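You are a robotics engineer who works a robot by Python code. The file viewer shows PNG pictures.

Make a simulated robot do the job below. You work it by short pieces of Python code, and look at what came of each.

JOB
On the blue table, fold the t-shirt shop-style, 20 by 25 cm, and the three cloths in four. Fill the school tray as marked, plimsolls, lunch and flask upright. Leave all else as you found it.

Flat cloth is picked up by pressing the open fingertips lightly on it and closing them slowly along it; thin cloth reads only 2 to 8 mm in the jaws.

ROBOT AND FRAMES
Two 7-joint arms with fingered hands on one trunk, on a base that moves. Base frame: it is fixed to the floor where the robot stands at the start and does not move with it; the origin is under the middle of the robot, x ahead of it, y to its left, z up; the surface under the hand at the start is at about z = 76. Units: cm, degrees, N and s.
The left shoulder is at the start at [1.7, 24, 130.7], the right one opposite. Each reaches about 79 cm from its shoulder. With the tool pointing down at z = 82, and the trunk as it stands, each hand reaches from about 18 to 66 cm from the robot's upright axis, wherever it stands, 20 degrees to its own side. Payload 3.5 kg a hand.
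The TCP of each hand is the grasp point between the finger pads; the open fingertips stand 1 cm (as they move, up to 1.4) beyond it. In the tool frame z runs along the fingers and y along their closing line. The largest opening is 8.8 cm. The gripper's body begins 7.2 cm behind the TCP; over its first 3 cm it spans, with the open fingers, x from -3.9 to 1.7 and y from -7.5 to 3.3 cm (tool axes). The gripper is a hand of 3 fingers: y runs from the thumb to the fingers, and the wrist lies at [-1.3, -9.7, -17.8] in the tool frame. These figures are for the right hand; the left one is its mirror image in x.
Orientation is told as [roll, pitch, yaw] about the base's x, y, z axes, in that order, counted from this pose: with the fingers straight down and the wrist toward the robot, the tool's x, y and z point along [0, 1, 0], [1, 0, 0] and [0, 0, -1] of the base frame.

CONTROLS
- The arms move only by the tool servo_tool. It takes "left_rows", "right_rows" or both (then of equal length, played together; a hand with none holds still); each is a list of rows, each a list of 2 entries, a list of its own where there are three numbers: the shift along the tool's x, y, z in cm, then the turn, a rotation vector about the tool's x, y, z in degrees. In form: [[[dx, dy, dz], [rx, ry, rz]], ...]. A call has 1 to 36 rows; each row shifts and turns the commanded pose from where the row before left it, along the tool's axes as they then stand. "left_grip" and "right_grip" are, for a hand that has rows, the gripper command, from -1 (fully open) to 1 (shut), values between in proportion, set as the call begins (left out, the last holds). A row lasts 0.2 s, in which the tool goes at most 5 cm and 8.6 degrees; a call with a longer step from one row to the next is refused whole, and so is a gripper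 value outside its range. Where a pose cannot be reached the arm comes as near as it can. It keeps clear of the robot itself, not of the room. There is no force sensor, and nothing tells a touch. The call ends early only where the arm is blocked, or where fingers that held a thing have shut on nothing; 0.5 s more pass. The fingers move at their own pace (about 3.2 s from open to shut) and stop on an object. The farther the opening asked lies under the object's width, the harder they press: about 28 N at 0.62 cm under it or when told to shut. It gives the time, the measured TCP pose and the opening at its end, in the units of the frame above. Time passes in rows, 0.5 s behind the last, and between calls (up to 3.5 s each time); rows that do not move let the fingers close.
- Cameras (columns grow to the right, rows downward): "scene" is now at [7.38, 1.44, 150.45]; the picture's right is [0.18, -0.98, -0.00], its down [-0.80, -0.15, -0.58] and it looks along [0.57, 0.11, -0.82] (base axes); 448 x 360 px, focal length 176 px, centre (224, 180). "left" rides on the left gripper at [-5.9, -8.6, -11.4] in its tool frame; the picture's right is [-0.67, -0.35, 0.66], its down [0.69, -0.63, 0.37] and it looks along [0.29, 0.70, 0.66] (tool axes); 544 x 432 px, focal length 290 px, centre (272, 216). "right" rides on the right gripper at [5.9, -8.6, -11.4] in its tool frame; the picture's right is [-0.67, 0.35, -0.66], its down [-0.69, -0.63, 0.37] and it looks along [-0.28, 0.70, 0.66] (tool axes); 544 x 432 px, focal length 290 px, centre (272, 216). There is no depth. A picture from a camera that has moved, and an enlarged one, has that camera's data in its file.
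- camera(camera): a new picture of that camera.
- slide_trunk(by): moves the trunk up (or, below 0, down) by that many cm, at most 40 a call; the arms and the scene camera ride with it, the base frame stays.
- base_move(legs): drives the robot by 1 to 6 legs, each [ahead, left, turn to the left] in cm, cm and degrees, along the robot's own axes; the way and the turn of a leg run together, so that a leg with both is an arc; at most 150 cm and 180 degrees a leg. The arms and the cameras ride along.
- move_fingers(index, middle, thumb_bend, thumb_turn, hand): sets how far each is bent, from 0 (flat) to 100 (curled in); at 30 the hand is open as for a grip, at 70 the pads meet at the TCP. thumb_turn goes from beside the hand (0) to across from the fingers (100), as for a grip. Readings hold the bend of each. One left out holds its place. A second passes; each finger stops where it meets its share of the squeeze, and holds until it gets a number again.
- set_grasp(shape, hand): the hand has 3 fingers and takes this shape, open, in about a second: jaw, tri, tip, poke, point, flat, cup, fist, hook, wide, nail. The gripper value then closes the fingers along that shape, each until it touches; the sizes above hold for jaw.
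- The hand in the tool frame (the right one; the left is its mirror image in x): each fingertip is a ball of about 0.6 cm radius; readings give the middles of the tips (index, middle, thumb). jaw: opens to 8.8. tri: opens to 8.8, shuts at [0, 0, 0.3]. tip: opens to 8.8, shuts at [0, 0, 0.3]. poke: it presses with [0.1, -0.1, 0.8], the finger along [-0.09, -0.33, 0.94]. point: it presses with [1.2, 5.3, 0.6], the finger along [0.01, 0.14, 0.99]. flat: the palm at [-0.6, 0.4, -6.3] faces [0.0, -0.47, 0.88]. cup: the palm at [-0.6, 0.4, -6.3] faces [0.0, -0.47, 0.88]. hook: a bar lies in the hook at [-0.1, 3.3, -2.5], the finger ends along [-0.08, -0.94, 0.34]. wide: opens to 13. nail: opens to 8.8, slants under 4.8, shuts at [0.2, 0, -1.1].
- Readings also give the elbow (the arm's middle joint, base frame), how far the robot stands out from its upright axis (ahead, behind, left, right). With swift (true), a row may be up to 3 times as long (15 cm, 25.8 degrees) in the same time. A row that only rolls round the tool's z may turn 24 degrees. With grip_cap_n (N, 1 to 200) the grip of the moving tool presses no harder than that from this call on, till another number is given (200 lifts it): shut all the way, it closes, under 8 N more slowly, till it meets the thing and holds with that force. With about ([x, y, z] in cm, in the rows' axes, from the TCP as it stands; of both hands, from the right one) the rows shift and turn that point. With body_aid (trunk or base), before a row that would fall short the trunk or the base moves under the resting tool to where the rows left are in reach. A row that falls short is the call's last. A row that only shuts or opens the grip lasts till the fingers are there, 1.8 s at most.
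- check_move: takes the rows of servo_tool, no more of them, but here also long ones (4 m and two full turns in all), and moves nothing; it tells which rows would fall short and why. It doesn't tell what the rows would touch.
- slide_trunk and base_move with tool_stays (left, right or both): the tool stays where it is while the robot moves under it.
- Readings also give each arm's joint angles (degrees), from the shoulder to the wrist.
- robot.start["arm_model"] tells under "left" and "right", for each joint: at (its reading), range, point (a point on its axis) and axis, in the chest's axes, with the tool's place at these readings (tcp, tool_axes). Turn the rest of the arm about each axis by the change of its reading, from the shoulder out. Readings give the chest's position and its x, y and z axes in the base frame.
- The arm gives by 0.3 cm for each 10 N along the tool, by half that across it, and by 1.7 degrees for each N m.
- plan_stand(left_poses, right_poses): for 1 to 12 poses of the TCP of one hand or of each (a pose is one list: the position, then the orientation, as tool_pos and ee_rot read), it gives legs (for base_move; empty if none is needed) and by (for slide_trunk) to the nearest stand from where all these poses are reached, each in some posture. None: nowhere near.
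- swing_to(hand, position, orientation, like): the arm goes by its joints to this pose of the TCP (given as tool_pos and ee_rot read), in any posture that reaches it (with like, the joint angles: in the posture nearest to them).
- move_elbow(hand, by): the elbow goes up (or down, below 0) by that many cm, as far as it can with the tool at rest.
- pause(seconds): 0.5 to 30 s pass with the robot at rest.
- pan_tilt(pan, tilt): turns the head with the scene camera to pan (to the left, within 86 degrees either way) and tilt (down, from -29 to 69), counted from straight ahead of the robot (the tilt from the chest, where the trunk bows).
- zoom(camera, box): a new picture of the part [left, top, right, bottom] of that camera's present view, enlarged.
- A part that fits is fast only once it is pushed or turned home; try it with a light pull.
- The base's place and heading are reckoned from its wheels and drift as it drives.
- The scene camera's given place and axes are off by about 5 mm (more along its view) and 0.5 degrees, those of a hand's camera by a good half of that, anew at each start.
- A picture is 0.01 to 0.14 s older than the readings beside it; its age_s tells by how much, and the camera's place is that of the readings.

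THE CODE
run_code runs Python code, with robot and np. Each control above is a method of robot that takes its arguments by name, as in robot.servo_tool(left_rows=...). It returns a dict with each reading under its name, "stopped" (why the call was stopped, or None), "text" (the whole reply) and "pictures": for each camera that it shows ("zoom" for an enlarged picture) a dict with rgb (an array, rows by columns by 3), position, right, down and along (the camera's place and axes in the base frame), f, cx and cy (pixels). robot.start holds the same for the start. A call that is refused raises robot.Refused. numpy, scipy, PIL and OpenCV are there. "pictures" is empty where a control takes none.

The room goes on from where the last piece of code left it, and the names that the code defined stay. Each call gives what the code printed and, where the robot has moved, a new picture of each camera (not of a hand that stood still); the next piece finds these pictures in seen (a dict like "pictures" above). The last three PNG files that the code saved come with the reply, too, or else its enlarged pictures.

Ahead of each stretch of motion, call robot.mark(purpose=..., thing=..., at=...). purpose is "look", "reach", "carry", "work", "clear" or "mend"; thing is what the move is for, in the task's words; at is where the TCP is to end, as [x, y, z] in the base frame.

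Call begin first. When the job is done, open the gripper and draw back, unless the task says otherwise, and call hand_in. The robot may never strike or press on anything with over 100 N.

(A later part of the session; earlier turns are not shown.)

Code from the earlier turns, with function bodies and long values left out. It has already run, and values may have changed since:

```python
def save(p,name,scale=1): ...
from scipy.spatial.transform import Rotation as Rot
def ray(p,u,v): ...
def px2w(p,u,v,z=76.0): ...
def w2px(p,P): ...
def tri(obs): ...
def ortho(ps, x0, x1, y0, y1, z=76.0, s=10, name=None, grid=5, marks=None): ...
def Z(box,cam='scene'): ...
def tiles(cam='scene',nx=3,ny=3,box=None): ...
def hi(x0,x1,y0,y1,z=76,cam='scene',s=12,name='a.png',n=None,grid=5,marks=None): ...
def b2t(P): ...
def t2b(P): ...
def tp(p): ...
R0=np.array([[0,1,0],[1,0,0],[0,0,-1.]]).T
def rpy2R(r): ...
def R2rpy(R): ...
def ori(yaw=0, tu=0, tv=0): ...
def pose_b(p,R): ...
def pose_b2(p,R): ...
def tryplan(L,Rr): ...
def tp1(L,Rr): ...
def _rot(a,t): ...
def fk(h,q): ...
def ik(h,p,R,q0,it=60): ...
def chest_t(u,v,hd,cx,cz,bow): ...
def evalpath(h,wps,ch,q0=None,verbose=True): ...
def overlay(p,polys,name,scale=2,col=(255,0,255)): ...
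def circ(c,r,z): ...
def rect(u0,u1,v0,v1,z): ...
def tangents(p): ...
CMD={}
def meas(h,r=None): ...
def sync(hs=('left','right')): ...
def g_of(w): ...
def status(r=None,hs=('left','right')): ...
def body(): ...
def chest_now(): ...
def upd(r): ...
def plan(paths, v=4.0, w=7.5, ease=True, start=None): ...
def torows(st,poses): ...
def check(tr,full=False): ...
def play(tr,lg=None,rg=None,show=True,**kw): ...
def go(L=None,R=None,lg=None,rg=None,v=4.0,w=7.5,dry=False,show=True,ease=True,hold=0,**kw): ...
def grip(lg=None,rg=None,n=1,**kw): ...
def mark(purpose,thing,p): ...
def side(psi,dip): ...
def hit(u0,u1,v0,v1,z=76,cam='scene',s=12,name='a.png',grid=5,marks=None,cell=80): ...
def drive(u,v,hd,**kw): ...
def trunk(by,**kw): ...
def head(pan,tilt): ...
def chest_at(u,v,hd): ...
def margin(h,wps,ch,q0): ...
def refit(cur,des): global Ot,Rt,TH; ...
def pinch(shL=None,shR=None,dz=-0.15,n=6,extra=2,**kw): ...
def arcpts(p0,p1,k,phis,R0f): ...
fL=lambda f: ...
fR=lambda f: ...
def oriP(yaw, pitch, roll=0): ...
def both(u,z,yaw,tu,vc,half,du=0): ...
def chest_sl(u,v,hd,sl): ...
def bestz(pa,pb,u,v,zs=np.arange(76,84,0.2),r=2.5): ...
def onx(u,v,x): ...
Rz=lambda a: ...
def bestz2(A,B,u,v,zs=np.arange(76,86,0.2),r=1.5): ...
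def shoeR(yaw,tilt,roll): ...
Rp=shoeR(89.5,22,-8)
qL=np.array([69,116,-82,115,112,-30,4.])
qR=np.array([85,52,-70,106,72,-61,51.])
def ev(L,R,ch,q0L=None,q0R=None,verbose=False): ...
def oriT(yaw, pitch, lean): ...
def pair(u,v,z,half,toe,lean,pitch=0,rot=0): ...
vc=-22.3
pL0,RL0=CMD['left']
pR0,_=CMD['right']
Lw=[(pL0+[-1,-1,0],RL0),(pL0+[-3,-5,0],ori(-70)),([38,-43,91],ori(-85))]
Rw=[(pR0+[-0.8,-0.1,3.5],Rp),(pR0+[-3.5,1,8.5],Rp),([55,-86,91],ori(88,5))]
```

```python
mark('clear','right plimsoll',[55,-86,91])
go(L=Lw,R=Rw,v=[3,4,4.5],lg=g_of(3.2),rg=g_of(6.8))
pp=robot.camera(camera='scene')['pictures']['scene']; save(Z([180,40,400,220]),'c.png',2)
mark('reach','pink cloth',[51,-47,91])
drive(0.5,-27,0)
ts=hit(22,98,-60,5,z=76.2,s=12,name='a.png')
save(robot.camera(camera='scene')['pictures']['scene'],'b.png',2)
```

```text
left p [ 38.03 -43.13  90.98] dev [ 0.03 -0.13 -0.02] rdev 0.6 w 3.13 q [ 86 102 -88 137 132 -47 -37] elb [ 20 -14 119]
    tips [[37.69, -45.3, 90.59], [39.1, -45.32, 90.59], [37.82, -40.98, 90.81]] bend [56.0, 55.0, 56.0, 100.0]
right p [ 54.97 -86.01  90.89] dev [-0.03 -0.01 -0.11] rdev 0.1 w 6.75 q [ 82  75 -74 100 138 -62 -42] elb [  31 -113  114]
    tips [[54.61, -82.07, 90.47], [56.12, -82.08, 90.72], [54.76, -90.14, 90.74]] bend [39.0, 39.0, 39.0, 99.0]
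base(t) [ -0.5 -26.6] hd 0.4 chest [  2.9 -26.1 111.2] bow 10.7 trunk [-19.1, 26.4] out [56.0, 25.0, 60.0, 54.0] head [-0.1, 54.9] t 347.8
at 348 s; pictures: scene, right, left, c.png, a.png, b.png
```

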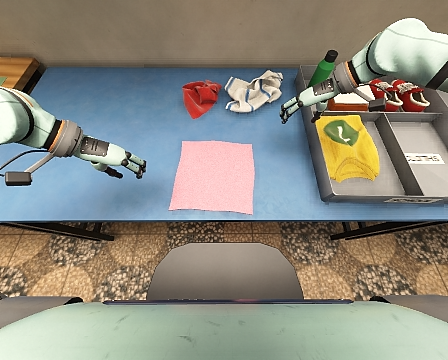

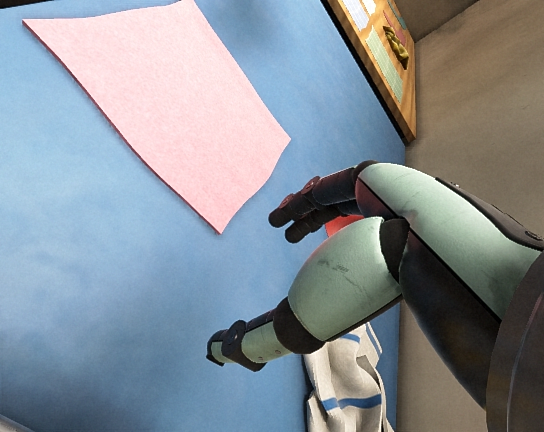

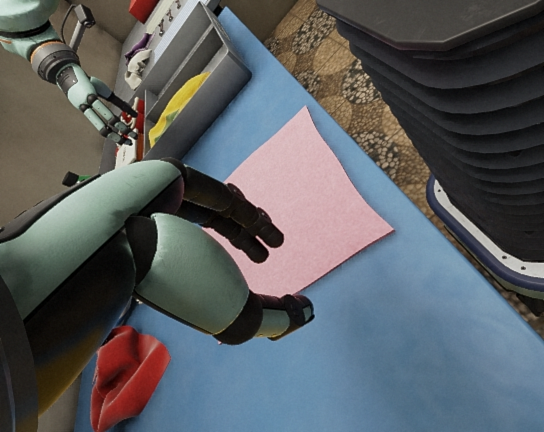

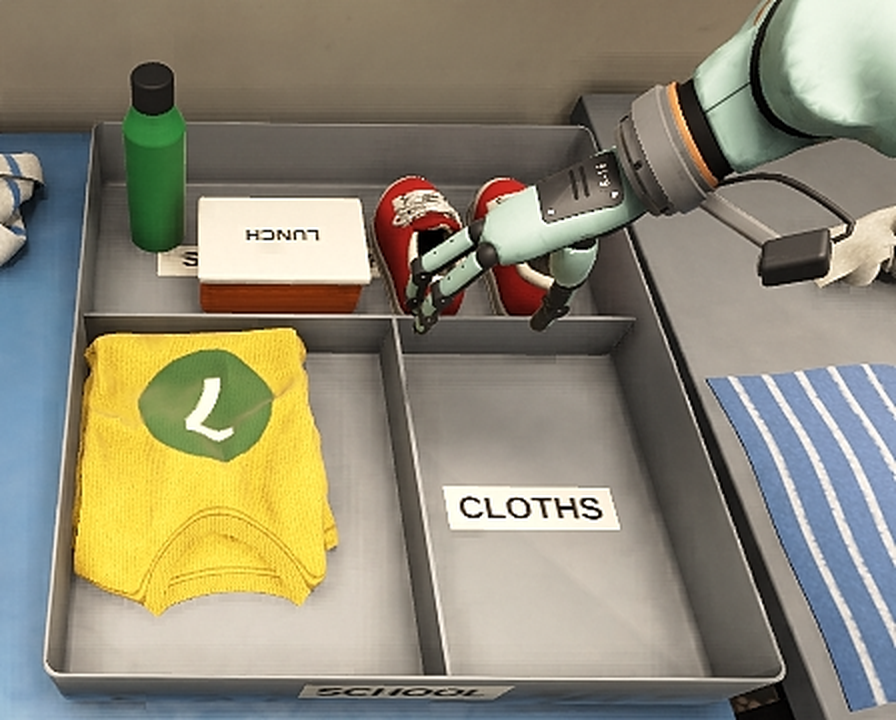

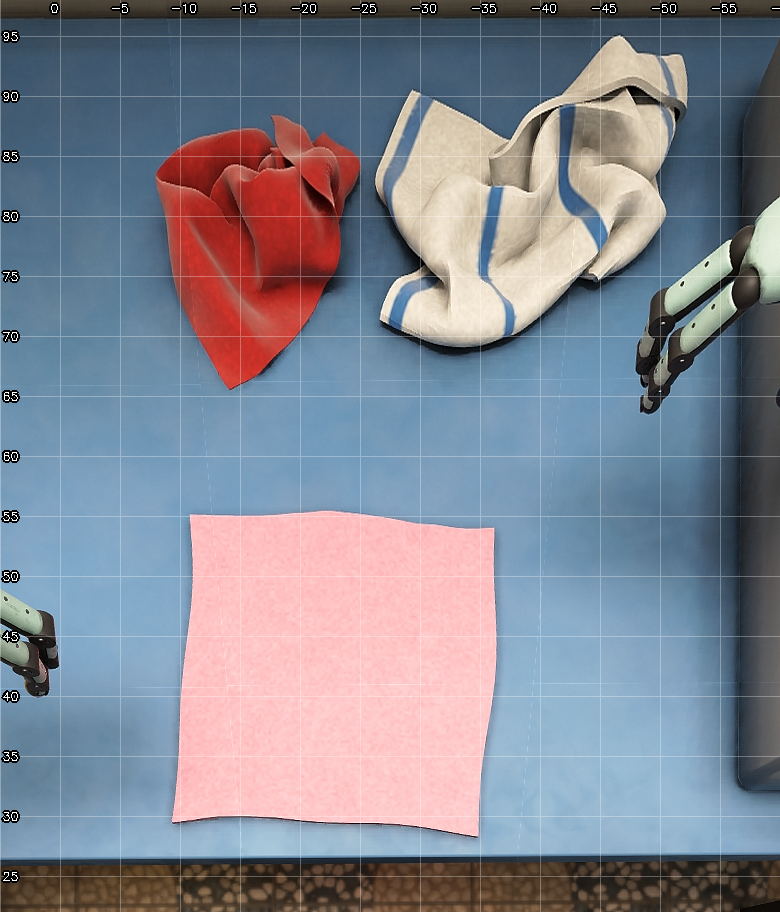

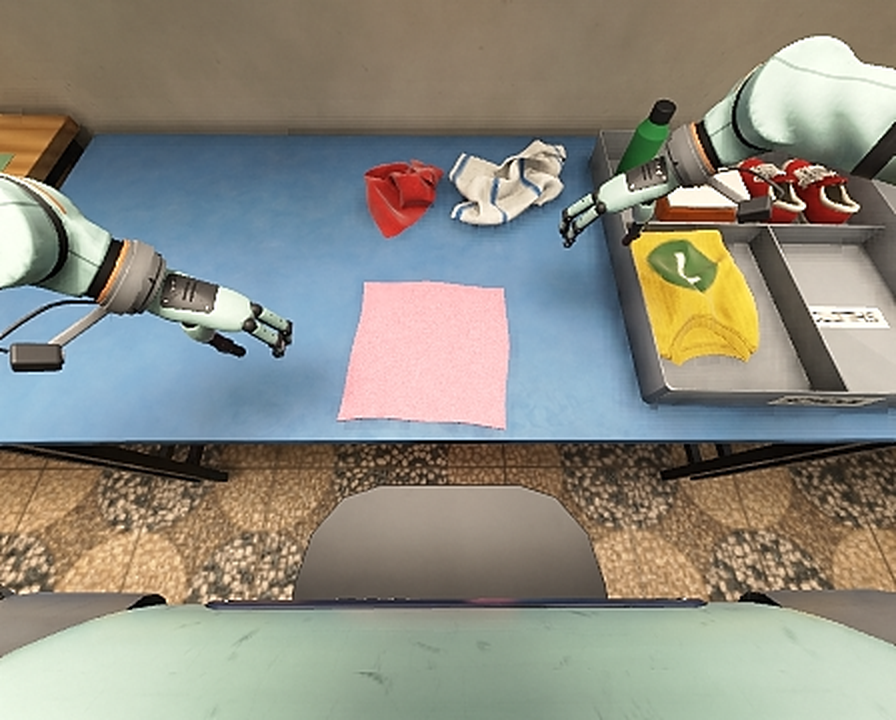

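```python
V_mid3=hit(60,98,-56,-4,z=77,s=20,name='c.png',cell=45)
pL=tp(robot.camera(camera='left')['pictures']['left']); pR=tp(robot.camera(camera='right')['pictures']['right'])
a=ortho(pL,24,60,-40,-4,z=76.25,s=20,name='a.png',grid=2)
b=ortho(pR,24,60,-40,-4,z=76.25,s=20,name='b.png',grid=2)
for px in [(428,185),(430,205),(470,255),(530,292)]:
    print([np.round(px2w(pL,*px,z),1) for z in (10,20,30)])
```

```text
[array([ 17.6, -51.6,  10. ]), array([ 18.7, -45.5,  20. ]), array([ 19.7, -39.5,  30. ])]
[array([ 21.5, -45.3,  10. ]), array([ 22.1, -40. ,  20. ]), array([ 22.7, -34.6,  30. ])]
[array([ 23.2, -26.1,  10. ]), array([ 23.6, -22.8,  20. ]), array([ 24.1, -19.5,  30. ])]
[array([ 19.2, -11.8,  10. ]), array([ 20.1, -10.1,  20. ]), array([21. , -8.3, 30. ])]
at 348 s; pictures: c.png, a.png, b.png
```

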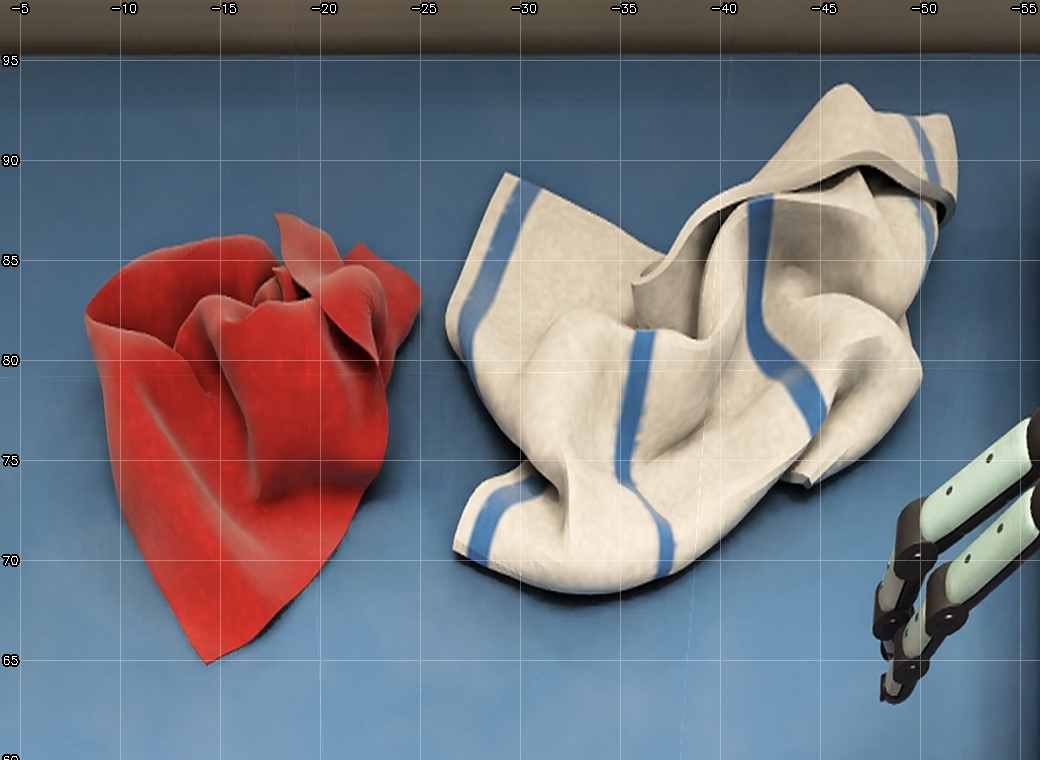

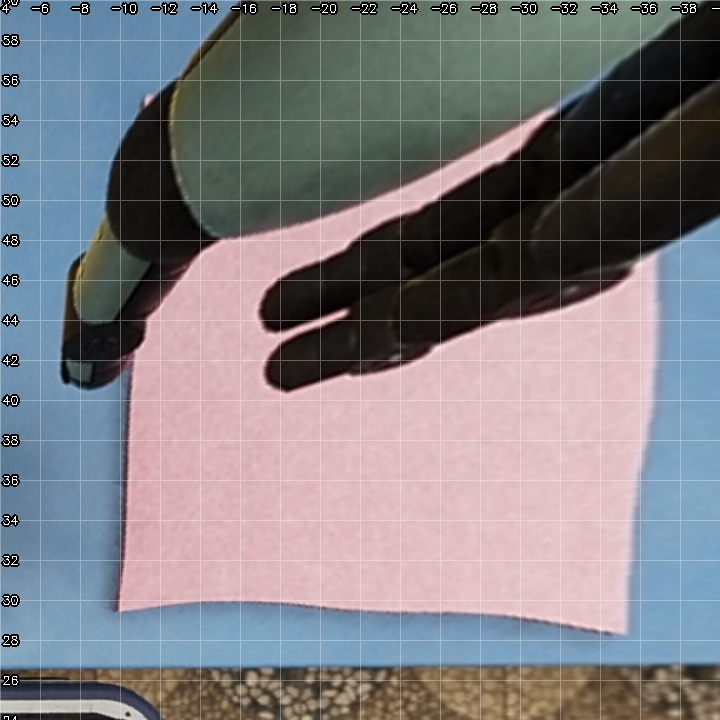

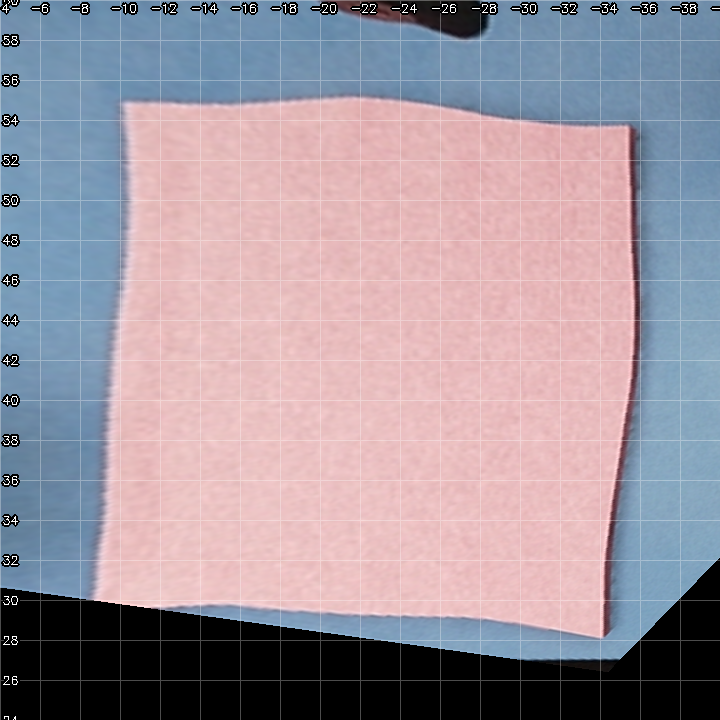

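```python
RLp=ori(-93); RRp=ori(87)
aL=np.array([30.9,-22.1,77.1]); aR=np.array([53.3,-23.3,77.1])
Lw=[(aL+[0.5,4,7],RLp),(aL+[0,0,2.5],RLp)]; Rw=[(aR+[0,-4,7],RRp),(aR+[0,0,2.5],RRp)]
go(L=Lw,R=Rw,dry=True)
mark('reach','pink cloth',aR)
go(L=Lw,R=Rw,v=[4,3],lg=g_of(3.2),rg=g_of(3.2),grip_cap_n=200)
pL=tp(robot.camera(camera='left')['pictures']['left']); pR=tp(robot.camera(camera='right')['pictures']['right'])
a=ortho(pL,24,44,-40,-4,z=76.4,s=20,name='a.png',grid=2)
b=ortho(pR,40,60,-40,-4,z=76.4,s=20,name='b.png',grid=2)
```

```text
8 rows: every row is in reach
left fingertips at the last pose, as now bent (base frame): [[33.5, -18.0, 79.3], [34.9, -17.8, 79.2], [33.3, -13.5, 79.4]]
right fingertips at the last pose, as now bent (base frame): [[54.8, -8.5, 79.3], [56.3, -8.2, 79.3], [56.5, -16.4, 79.4]]
left p [ 30.96 -22.18  79.59] dev [ 0.06 -0.08 -0.01] rdev 0.4 w 3.13 q [ 78  56 -92 132  72 -43  17] elb [ 33  14 107]
    tips [[30.34, -24.29, 79.2], [31.74, -24.49, 79.19], [31.03, -20.02, 79.42]] bend [56.0, 55.0, 56.0, 100.0]
right p [ 53.34 -23.49  79.59] dev [ 0.04 -0.19 -0.01] rdev 0.0 w 3.02 q [ 85  33 -84  76 119 -48 -26] elb [ 38 -56 106]
    tips [[52.86, -21.36, 79.24], [54.32, -21.41, 79.35], [53.29, -25.68, 79.32]] bend [55.0, 56.0, 56.0, 100.0]
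at 351 s; pictures: scene, right, left, a.png, b.png
```

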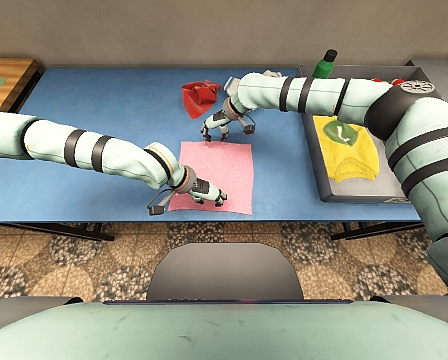

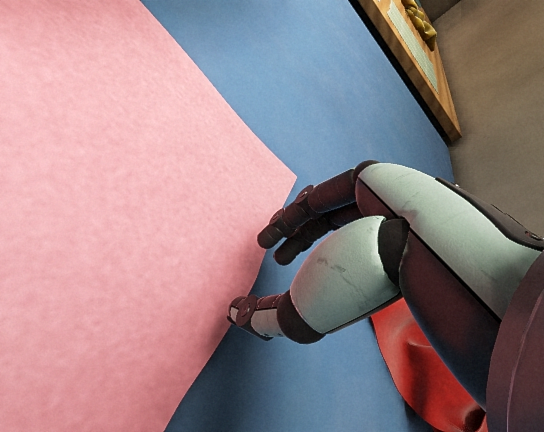

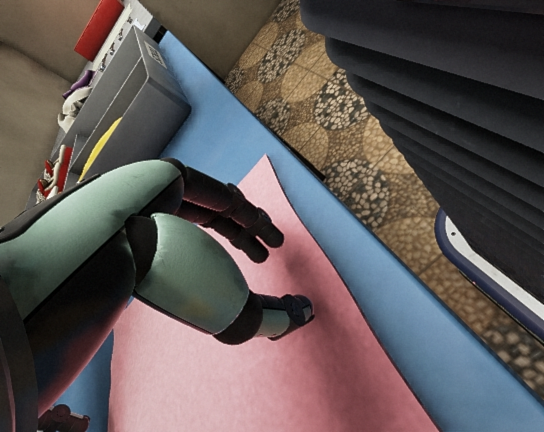

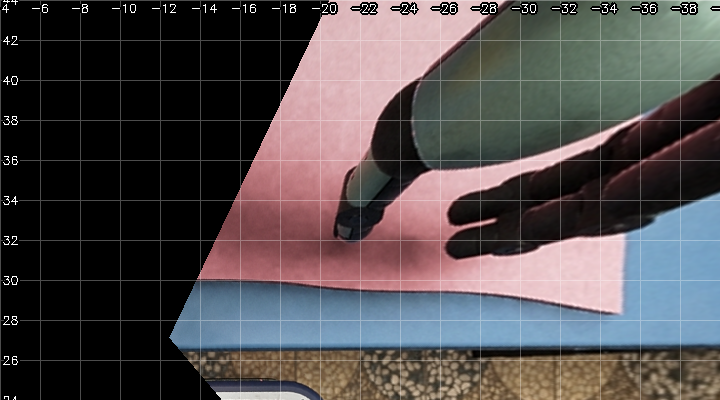

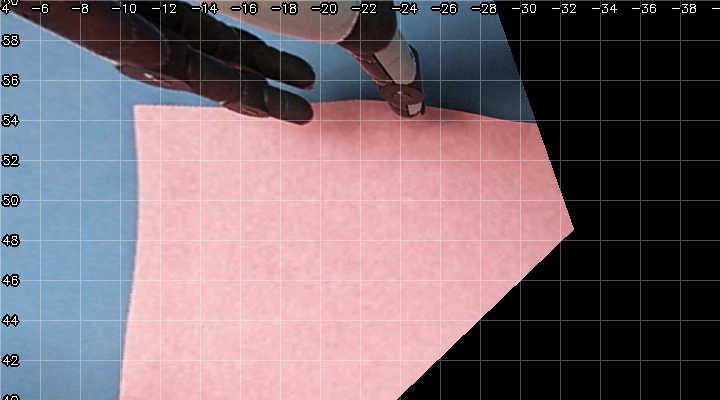

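```python
aL=np.array([30.9,-22.15,77.05]); aR=np.array([53.2,-23.15,77.05])
go(L=[(aL,RLp)],R=[(aR,RRp)],v=1.5)
r=pinch(0,0)
save(robot.camera(camera='left')['pictures']['left'],'a.png',1.5)
save(robot.camera(camera='right')['pictures']['right'],'b.png',1.5)
save(Z([160,120,280,220]),'c.png',2)
```

```text
left p [ 30.9  -22.24  77.22] dev [-0.   -0.09  0.17] rdev 0.3 w 3.16 q [ 75  54 -92 129  69 -41  15] elb [ 33  14 105]
    tips [[30.28, -24.35, 76.89], [31.64, -24.35, 76.92], [31.04, -19.93, 77.01]] bend [56.0, 56.0, 56.0, 100.0]
right p [ 53.31 -23.34  77.29] dev [ 0.11 -0.19  0.24] rdev 0.1 w 3.1 q [ 82  31 -83  72 118 -48 -29] elb [ 38 -55 104]
    tips [[52.83, -21.21, 76.94], [54.32, -21.22, 76.97], [53.25, -25.68, 77.0]] bend [55.0, 56.0, 56.0, 100.0]
left p [ 30.9  -22.21  77.24] dev [-0.   -0.06  0.34] rdev 0.4 w 0.0 q [ 75  54 -93 129  70 -42  15] elb [ 33  14 105]
    tips [[30.38, -22.59, 76.75], [31.83, -22.41, 76.97], [30.93, -21.34, 76.93]] bend [70.0, 71.0, 70.0, 100.0]
right p [ 53.31 -23.35  77.24] dev [ 0.11 -0.2   0.34] rdev 0.2 w 0.0 q [ 82  31 -83  72 118 -48 -28] elb [ 38 -55 104]
    tips [[52.77, -23.07, 76.94], [54.22, -23.37, 76.97], [53.3, -24.22, 76.91]] bend [70.0, 72.0, 68.0, 100.0]
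at 355 s; pictures: scene, right, left, a.png, b.png, c.png
```

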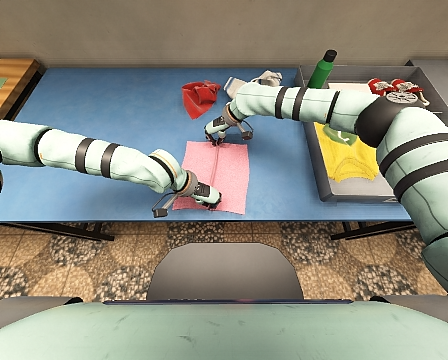

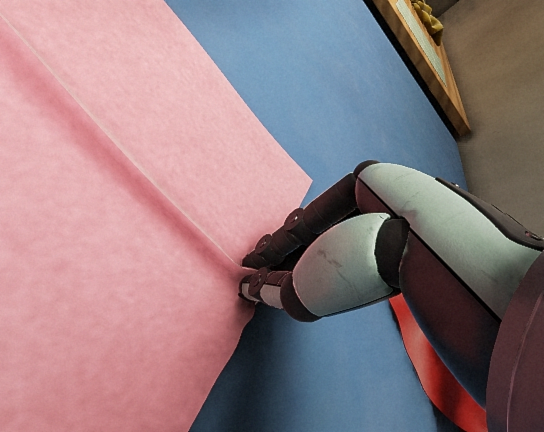

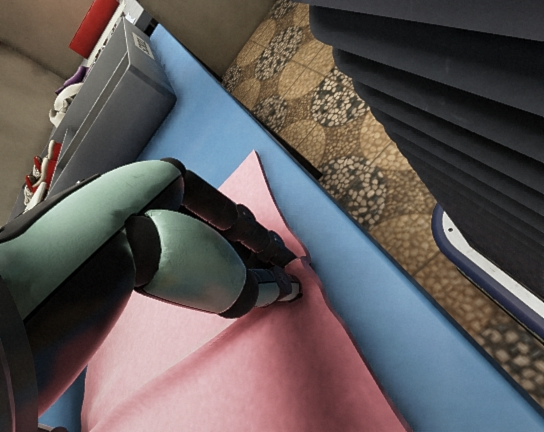

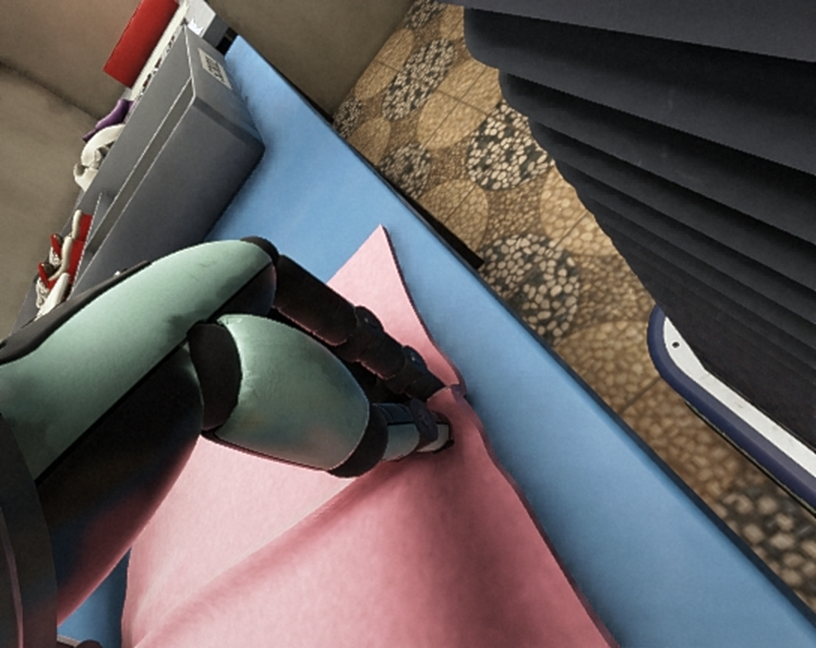

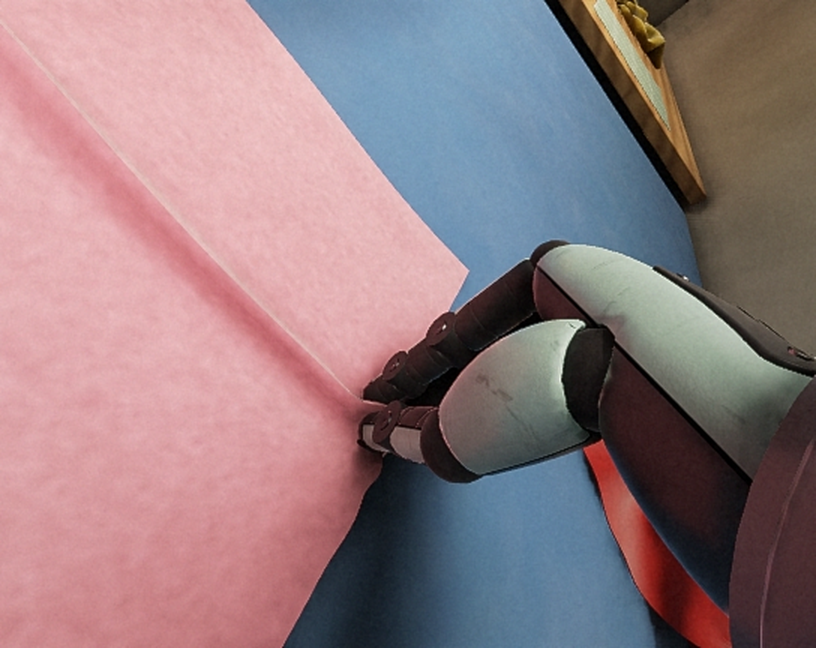

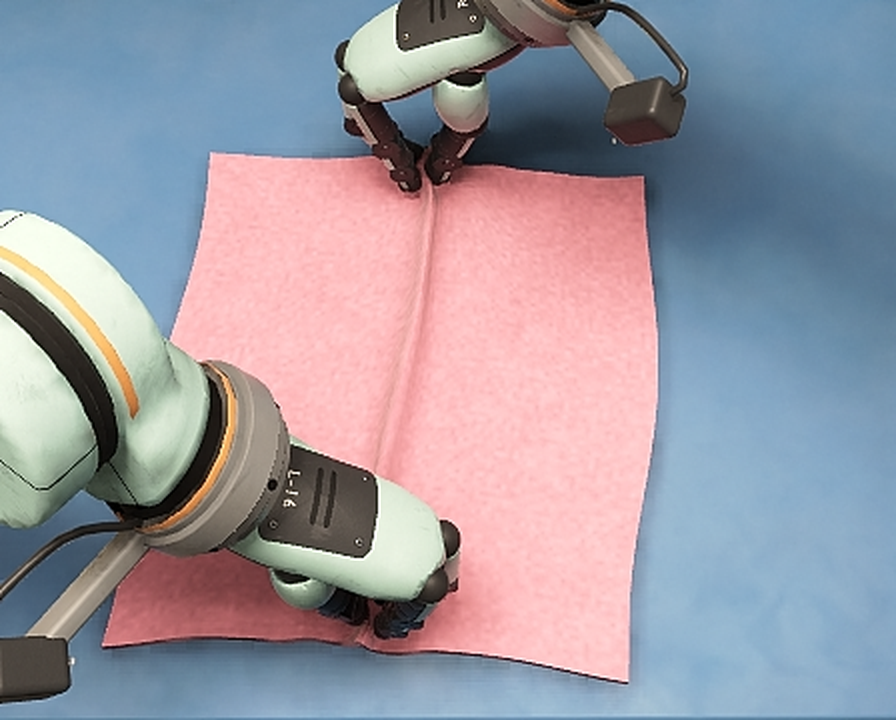

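```python
mark('work','pink cloth',aR+[0,-13,0.5])
Lw=[(aL+[0,0,5],RLp),(aL+[1.5,0,13.5],RLp)]; Rw=[(aR+[0.1,0,5],RRp),(aR+[1.7,0,13.5],RRp)]
go(L=Lw,R=Rw,v=2.5)
save(robot.camera(camera='left')['pictures']['left'],'a.png',1.5)
save(robot.camera(camera='right')['pictures']['right'],'b.png',1.5)
save(Z([160,100,280,220]),'c.png',2)
```

```text
left p [ 32.43 -22.26  90.56] dev [ 0.03 -0.11  0.01] rdev 0.4 w 0.0 q [ 95  63 -87 137  98 -45  13] elb [ 33  15 116]
    tips [[31.92, -22.64, 90.07], [33.36, -22.45, 90.29], [32.46, -21.38, 90.25]] bend [70.0, 71.0, 70.0, 100.0]
right p [ 54.95 -23.38  90.62] dev [ 0.05 -0.23  0.07] rdev 0.0 w 0.0 q [ 96  38 -81  78 129 -58 -20] elb [ 39 -56 112]
    tips [[54.41, -23.1, 90.32], [55.86, -23.4, 90.35], [54.94, -24.25, 90.29]] bend [70.0, 72.0, 69.0, 100.0]
at 358 s; pictures: scene, right, left, a.png, b.png, c.png
```

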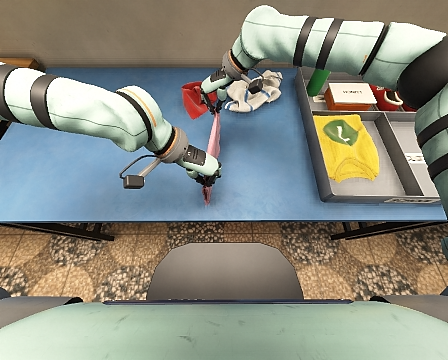

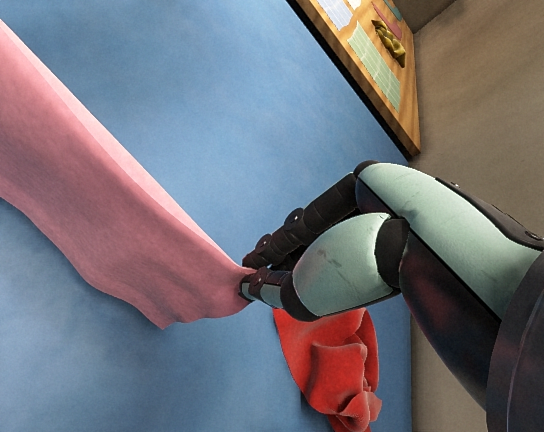

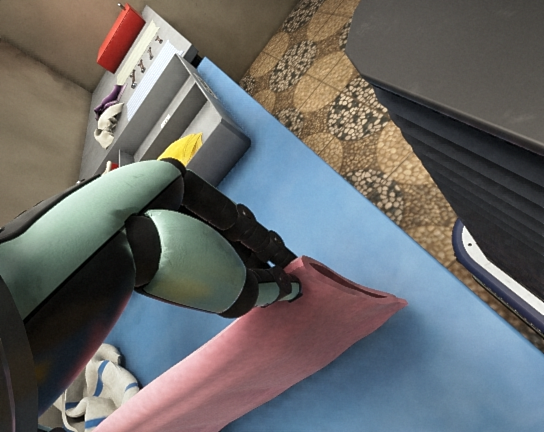

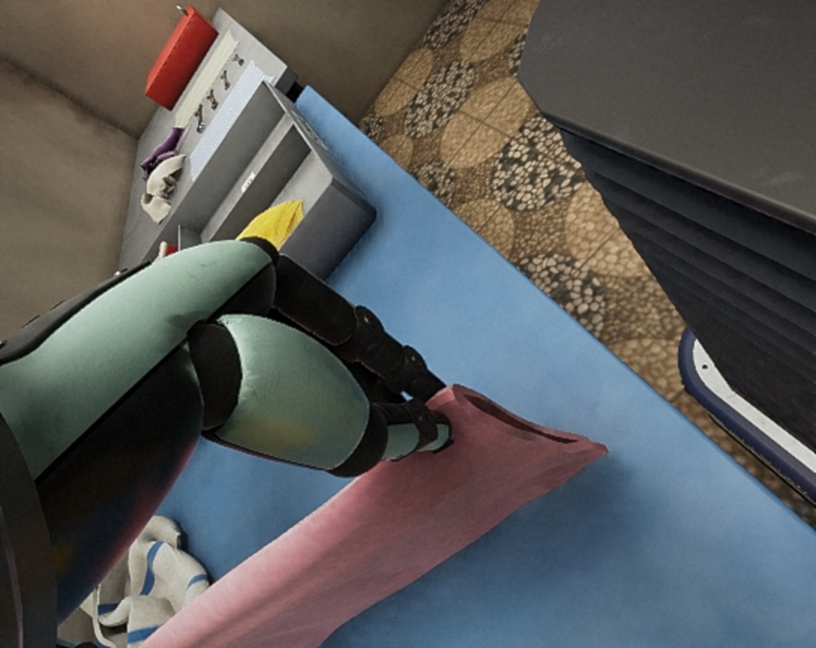

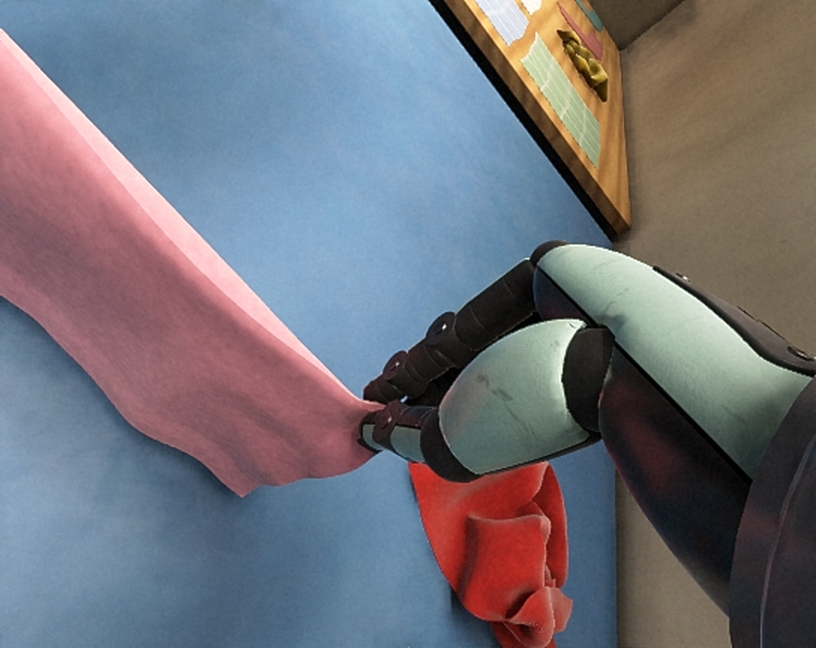

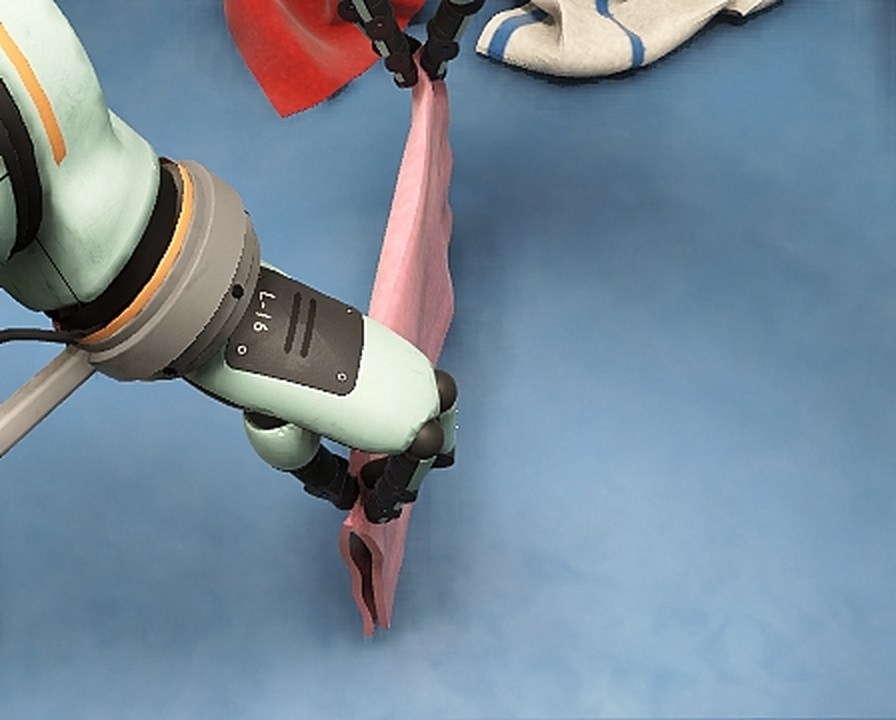

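```python
def lay_seq(top,dirv,L,z_end=77.9,extra=2.5,zt=76.2):
    # points (fraction, position) for laying a hanging sheet of length L
    top=np.array(top,float); d=np.array([*dirv,0.]); out=[]
    for f,x,h in ((0.15,2.0,L+0.5),(0.3,2+0.26*L,0.86*L),(0.5,2+0.56*L,0.65*L),(0.7,2+0.81*L,0.41*L),(0.87,2+0.97*L,max(0.22*L,z_end-zt+0.8)),(1,L+extra+0.5,z_end-zt)):
        p=top+d*x; p[2]=zt+h; out.append((f,p))
    return out
tL=CMD['left'][0].copy(); tR=CMD['right'][0].copy()
Lw=[];Rw=[]
for (f,p),(f2,q) in zip(lay_seq(tL,[0,-1],12.5),lay_seq(tR,[0,-1],12.5)):
    Lw.append((p+[0,-0.3*f,0],ori(-93+3*f,0,25*f))); Rw.append((q+[0,0.7*f,0],ori(87+3*f,0,25*f)))
print(np.round([a for a,b in Lw],1))
go(L=Lw,R=Rw,dry=True)
go(L=Lw,R=Rw,v=2.0)
save(robot.camera(camera='left')['pictures']['left'],'a.png',1.5)
save(robot.camera(camera='right')['pictures']['right'],'b.png',1.5)
save(Z([180,110,300,220]),'c.png',2)
```

```text
[[ 32.4 -24.2  89.2]
 [ 32.4 -27.5  87. ]
 [ 32.4 -31.3  84.3]
 [ 32.4 -34.5  81.3]
 [ 32.4 -36.5  79. ]
 [ 32.4 -37.9  77.9]]
7 rows: every row is in reach
left fingertips at the last pose, as now bent (base frame): [[37.9, -31.2, 77.3], [39.3, -30.8, 77.5], [38.2, -30.0, 77.9]]
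right fingertips at the last pose, as now bent (base frame): [[59.8, -26.2, 77.7], [61.3, -25.9, 77.6], [60.6, -27.0, 77.2]]
left p [ 32.49 -38.03  77.78] dev [ 0.09 -0.08 -0.12] rdev 0.2 w 0.0 q [101  10 -98  95  99 -63  36] elb [ 38 -11 110]
    tips [[32.0, -38.19, 77.16], [33.43, -38.05, 77.47], [32.48, -37.11, 77.86]] bend [70.0, 71.0, 70.0, 100.0]
right p [ 55.04 -38.14  77.91] dev [ 0.14 -0.19  0.01] rdev 0.2 w 0.0 q [ 56  44 -50  67 147 -70 -67] elb [ 30 -66  97]
    tips [[54.45, -37.83, 77.6], [55.95, -38.0, 77.68], [55.02, -38.75, 77.27]] bend [70.0, 71.0, 69.0, 100.0]
at 363 s; pictures: scene, right, left, a.png, b.png, c.png
```

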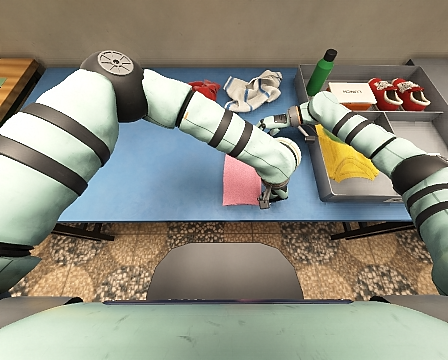

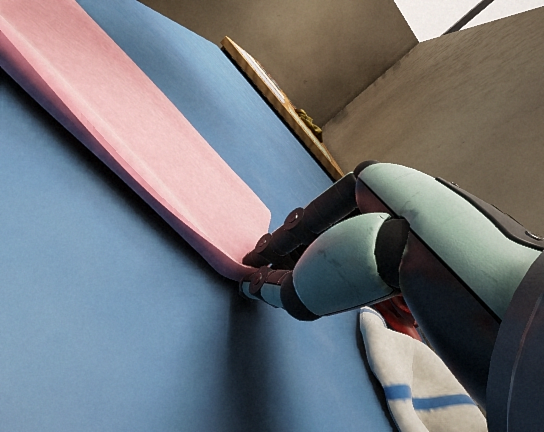

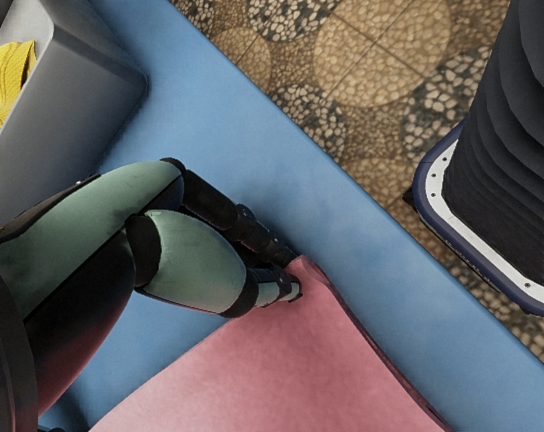

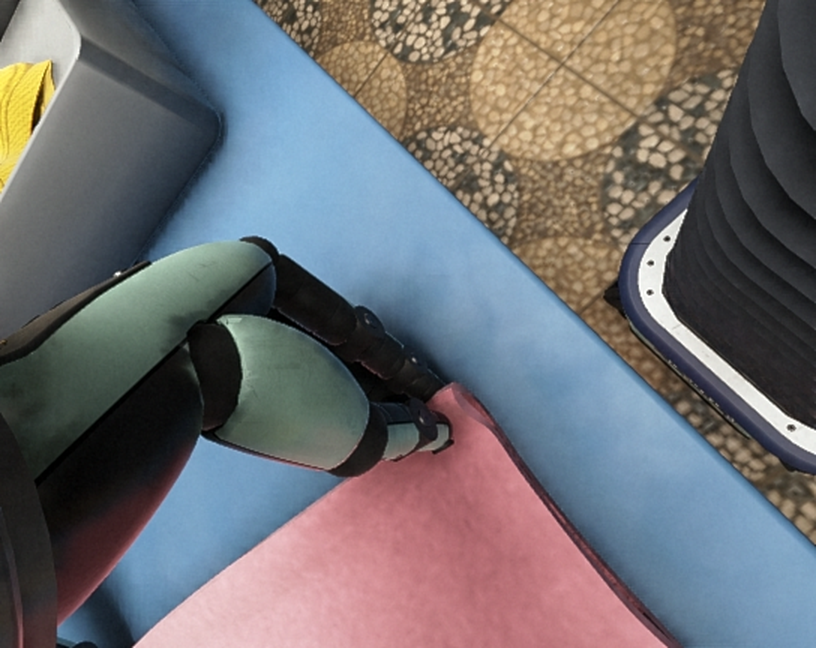

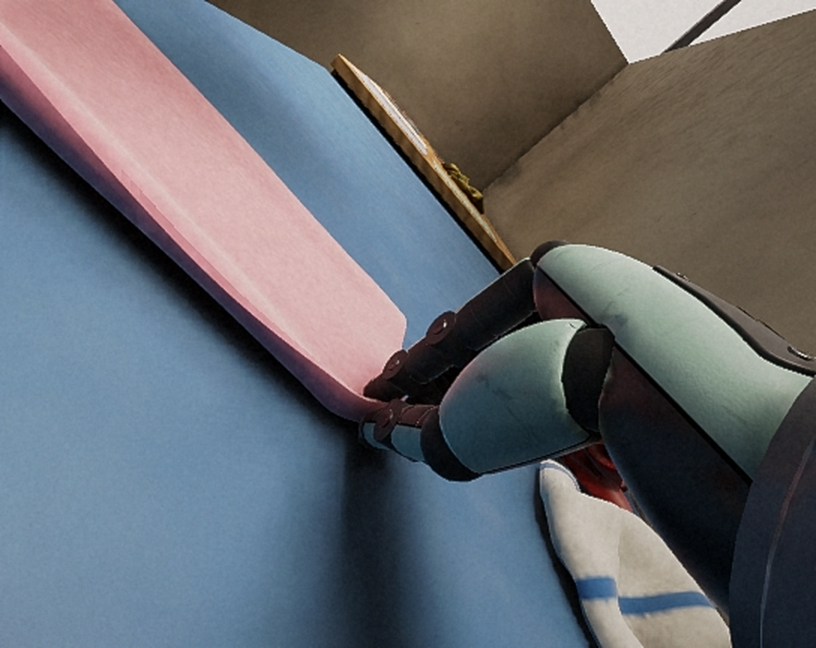

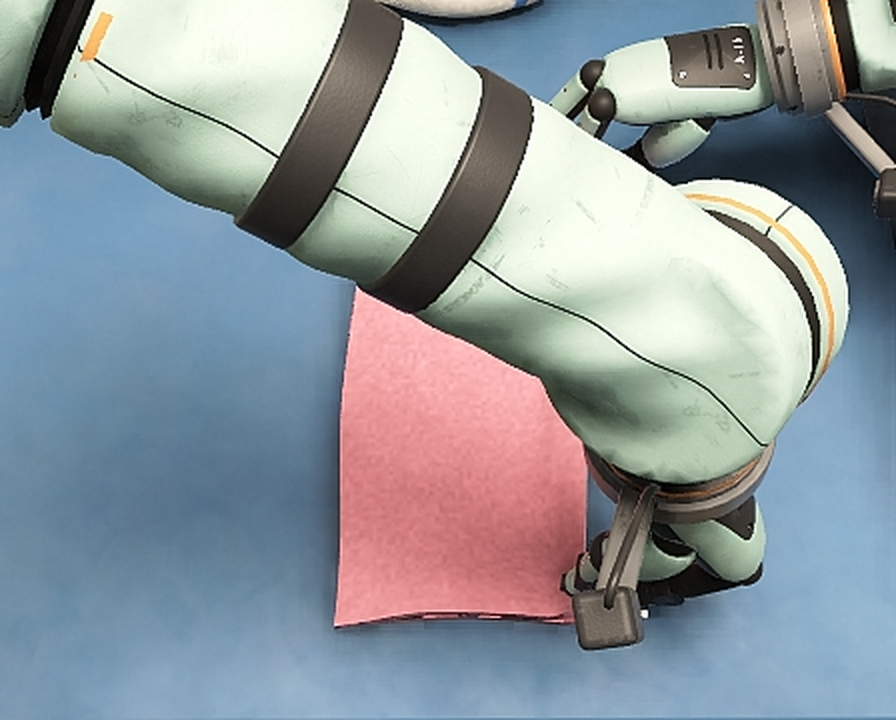

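```python
mark('clear','pink cloth',[43,-44,88])
pl,Rl=CMD['left']; pr,Rr=CMD['right']
tr={'left':[(pl+np.array([0,-0.25,0.25])*(i+1),Rl) for i in range(4)],'right':[(pr+np.array([0,-0.25,0.25])*(i+1),Rr) for i in range(4)]}
play(tr,lg=g_of(3.2),rg=g_of(3.2))
for toe,lean in ((0,15),(0,20),(6,15),(6,20),(12,15),(0,25)):
    (a,Ra),(b,Rb)=pair(43.8,-32.1,77.5,5.1,toe,lean)
    Lw=[(CMD['left'][0]+[0,0,4],Rl),([39,-20,88],oriT(-35,0,-10)),(a+[0,1,4],Ra),(a,Ra)]
    Rw=[(CMD['right'][0]+[0,0,4],Rr),([47,-43,88],oriT(35,0,20)),(b+[0,-1,4],Rb),(b,Rb)]
    print(toe,lean); go(L=Lw,R=Rw,dry=True)
```

```text
left p [ 32.43 -39.02  78.74] dev [ 0.03 -0.07 -0.16] rdev 0.2 w 3.29 q [103   9 -97  94 101 -64  35] elb [ 38 -12 111]
    tips [[31.96, -40.88, 77.49], [33.39, -40.81, 77.53], [32.44, -36.85, 79.41]] bend [56.0, 56.0, 56.0, 100.0]
right p [ 55.01 -39.14  78.8 ] dev [ 0.11 -0.19 -0.1 ] rdev 0.2 w 3.24 q [ 54  45 -46  69 145 -73 -64] elb [ 30 -66  96]
    tips [[54.49, -37.05, 79.38], [55.91, -36.92, 79.49], [54.98, -41.14, 77.63]] bend [55.0, 55.0, 55.0, 100.0]
0 15
17 rows: every row is in reach
left fingertips at the last pose, as now bent (base frame): [[49.5, -17.9, 77.3], [49.3, -16.6, 76.9], [45.0, -18.4, 77.1]]
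right fingertips at the last pose, as now bent (base frame): [[51.5, -26.8, 77.2], [51.9, -28.2, 76.9], [47.2, -28.3, 77.2]]
0 20
17 rows: every row is in reach
left fingertips at the last pose, as now bent (base frame): [[49.5, -17.9, 77.4], [49.3, -16.6, 76.9], [45.0, -18.4, 77.2]]
right fingertips at the last pose, as now bent (base frame): [[51.5, -26.8, 77.2], [51.8, -28.1, 76.8], [47.2, -28.3, 77.2]]
6 15
16 rows: every row is in reach
left fingertips at the last pose, as now bent (base frame): [[49.5, -18.1, 77.3], [49.4, -16.8, 77.0], [45.0, -18.1, 77.1]]
right fingertips at the last pose, as now bent (base frame): [[51.4, -26.7, 77.3], [51.9, -27.9, 77.0], [47.3, -28.5, 77.2]]
6 20
16 rows: every row is in reach
left fingertips at the last pose, as now bent (base frame): [[49.5, -18.2, 77.4], [49.4, -16.9, 76.9], [45.0, -18.2, 77.1]]
right fingertips at the last pose, as now bent (base frame): [[51.4, -26.6, 77.3], [51.9, -27.9, 76.9], [47.2, -28.5, 77.2]]
12 15
15 rows: every row is in reach
left fingertips at the last pose, as now bent (base frame): [[49.5, -18.4, 77.4], [49.5, -17.0, 77.0], [45.0, -17.9, 77.0]]
right fingertips at the last pose, as now bent (base frame): [[51.2, -26.5, 77.3], [51.9, -27.7, 77.0], [47.3, -28.7, 77.1]]
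0 25
17 rows: every row is in reach
left fingertips at the last pose, as now bent (base frame): [[49.5, -17.9, 77.4], [49.3, -16.7, 76.8], [45.0, -18.4, 77.2]]
right fingertips at the last pose, as now bent (base frame): [[51.5, -26.8, 77.3], [51.9, -28.1, 76.8], [47.2, -28.3, 77.2]]
at 365 s; pictures: scene, right, left
```

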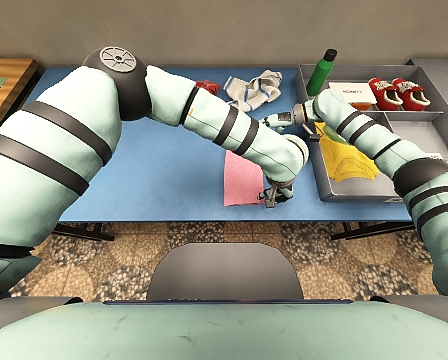

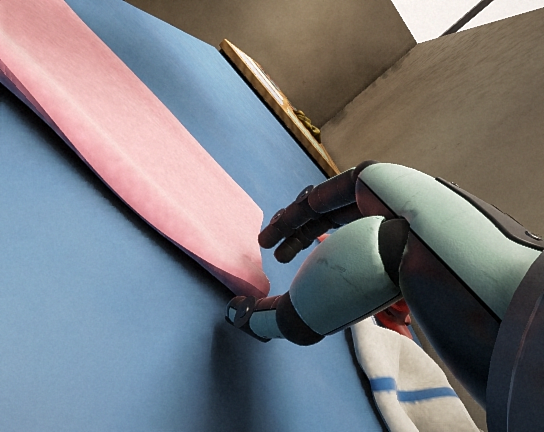

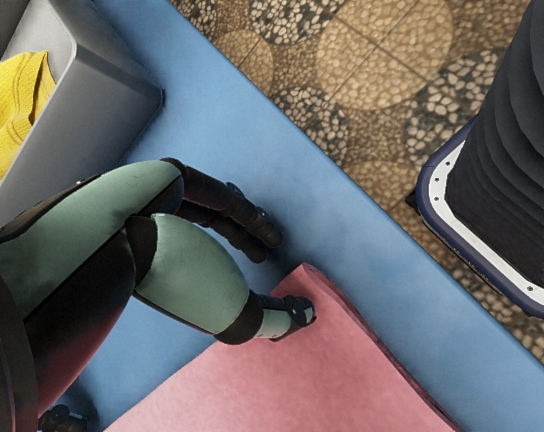

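```python
(a,Ra),(b,Rb)=pair(43.8,-32.1,77.5,5.1,6,18)
mark('reach','pink cloth',b)
Lw=[(CMD['left'][0]+[0,0,3.5],Rl),([37,-27,86],oriT(-50,0,0)),(a+[-1,3,7],Ra)]
Rw=[(CMD['right'][0]+[0,0,3.5],Rr),([50,-42,86],oriT(50,0,22)),(b+[-1,-3,7],Rb)]
go(L=Lw,R=Rw,v=4,w=8)
ts=hit(26,62,-50,-14,z=76.8,s=20,name='c.png',grid=2)
pL=tp(robot.camera(camera='left')['pictures']['left']); pR=tp(robot.camera(camera='right')['pictures']['right'])
_=ortho(pL,26,62,-50,-14,z=76.8,s=20,name='a.png',grid=2)
_=ortho(pR,26,62,-50,-14,z=76.8,s=20,name='b.png',grid=2)
```

```text
left p [ 42.81 -23.98  84.43] dev [ 0.01  0.02 -0.07] rdev 0.3 w 3.29 q [ 83  50 -87 131  52 -82 136] elb [ 35  11 108]
    tips [[44.96, -24.75, 84.31], [45.02, -23.39, 83.88], [40.57, -23.85, 84.07]] bend [56.0, 56.0, 56.0, 100.0]
right p [ 42.87 -40.34  84.46] dev [ 0.07 -0.14 -0.04] rdev 0.4 w 3.19 q [ 49  69 -56 137  52 -73 106] elb [ 24 -75 103]
    tips [[44.95, -39.51, 84.35], [45.16, -40.8, 83.85], [40.57, -40.48, 84.19]] bend [55.0, 55.0, 55.0, 100.0]
at 368 s; pictures: scene, right, left, c.png, a.png, b.png
```

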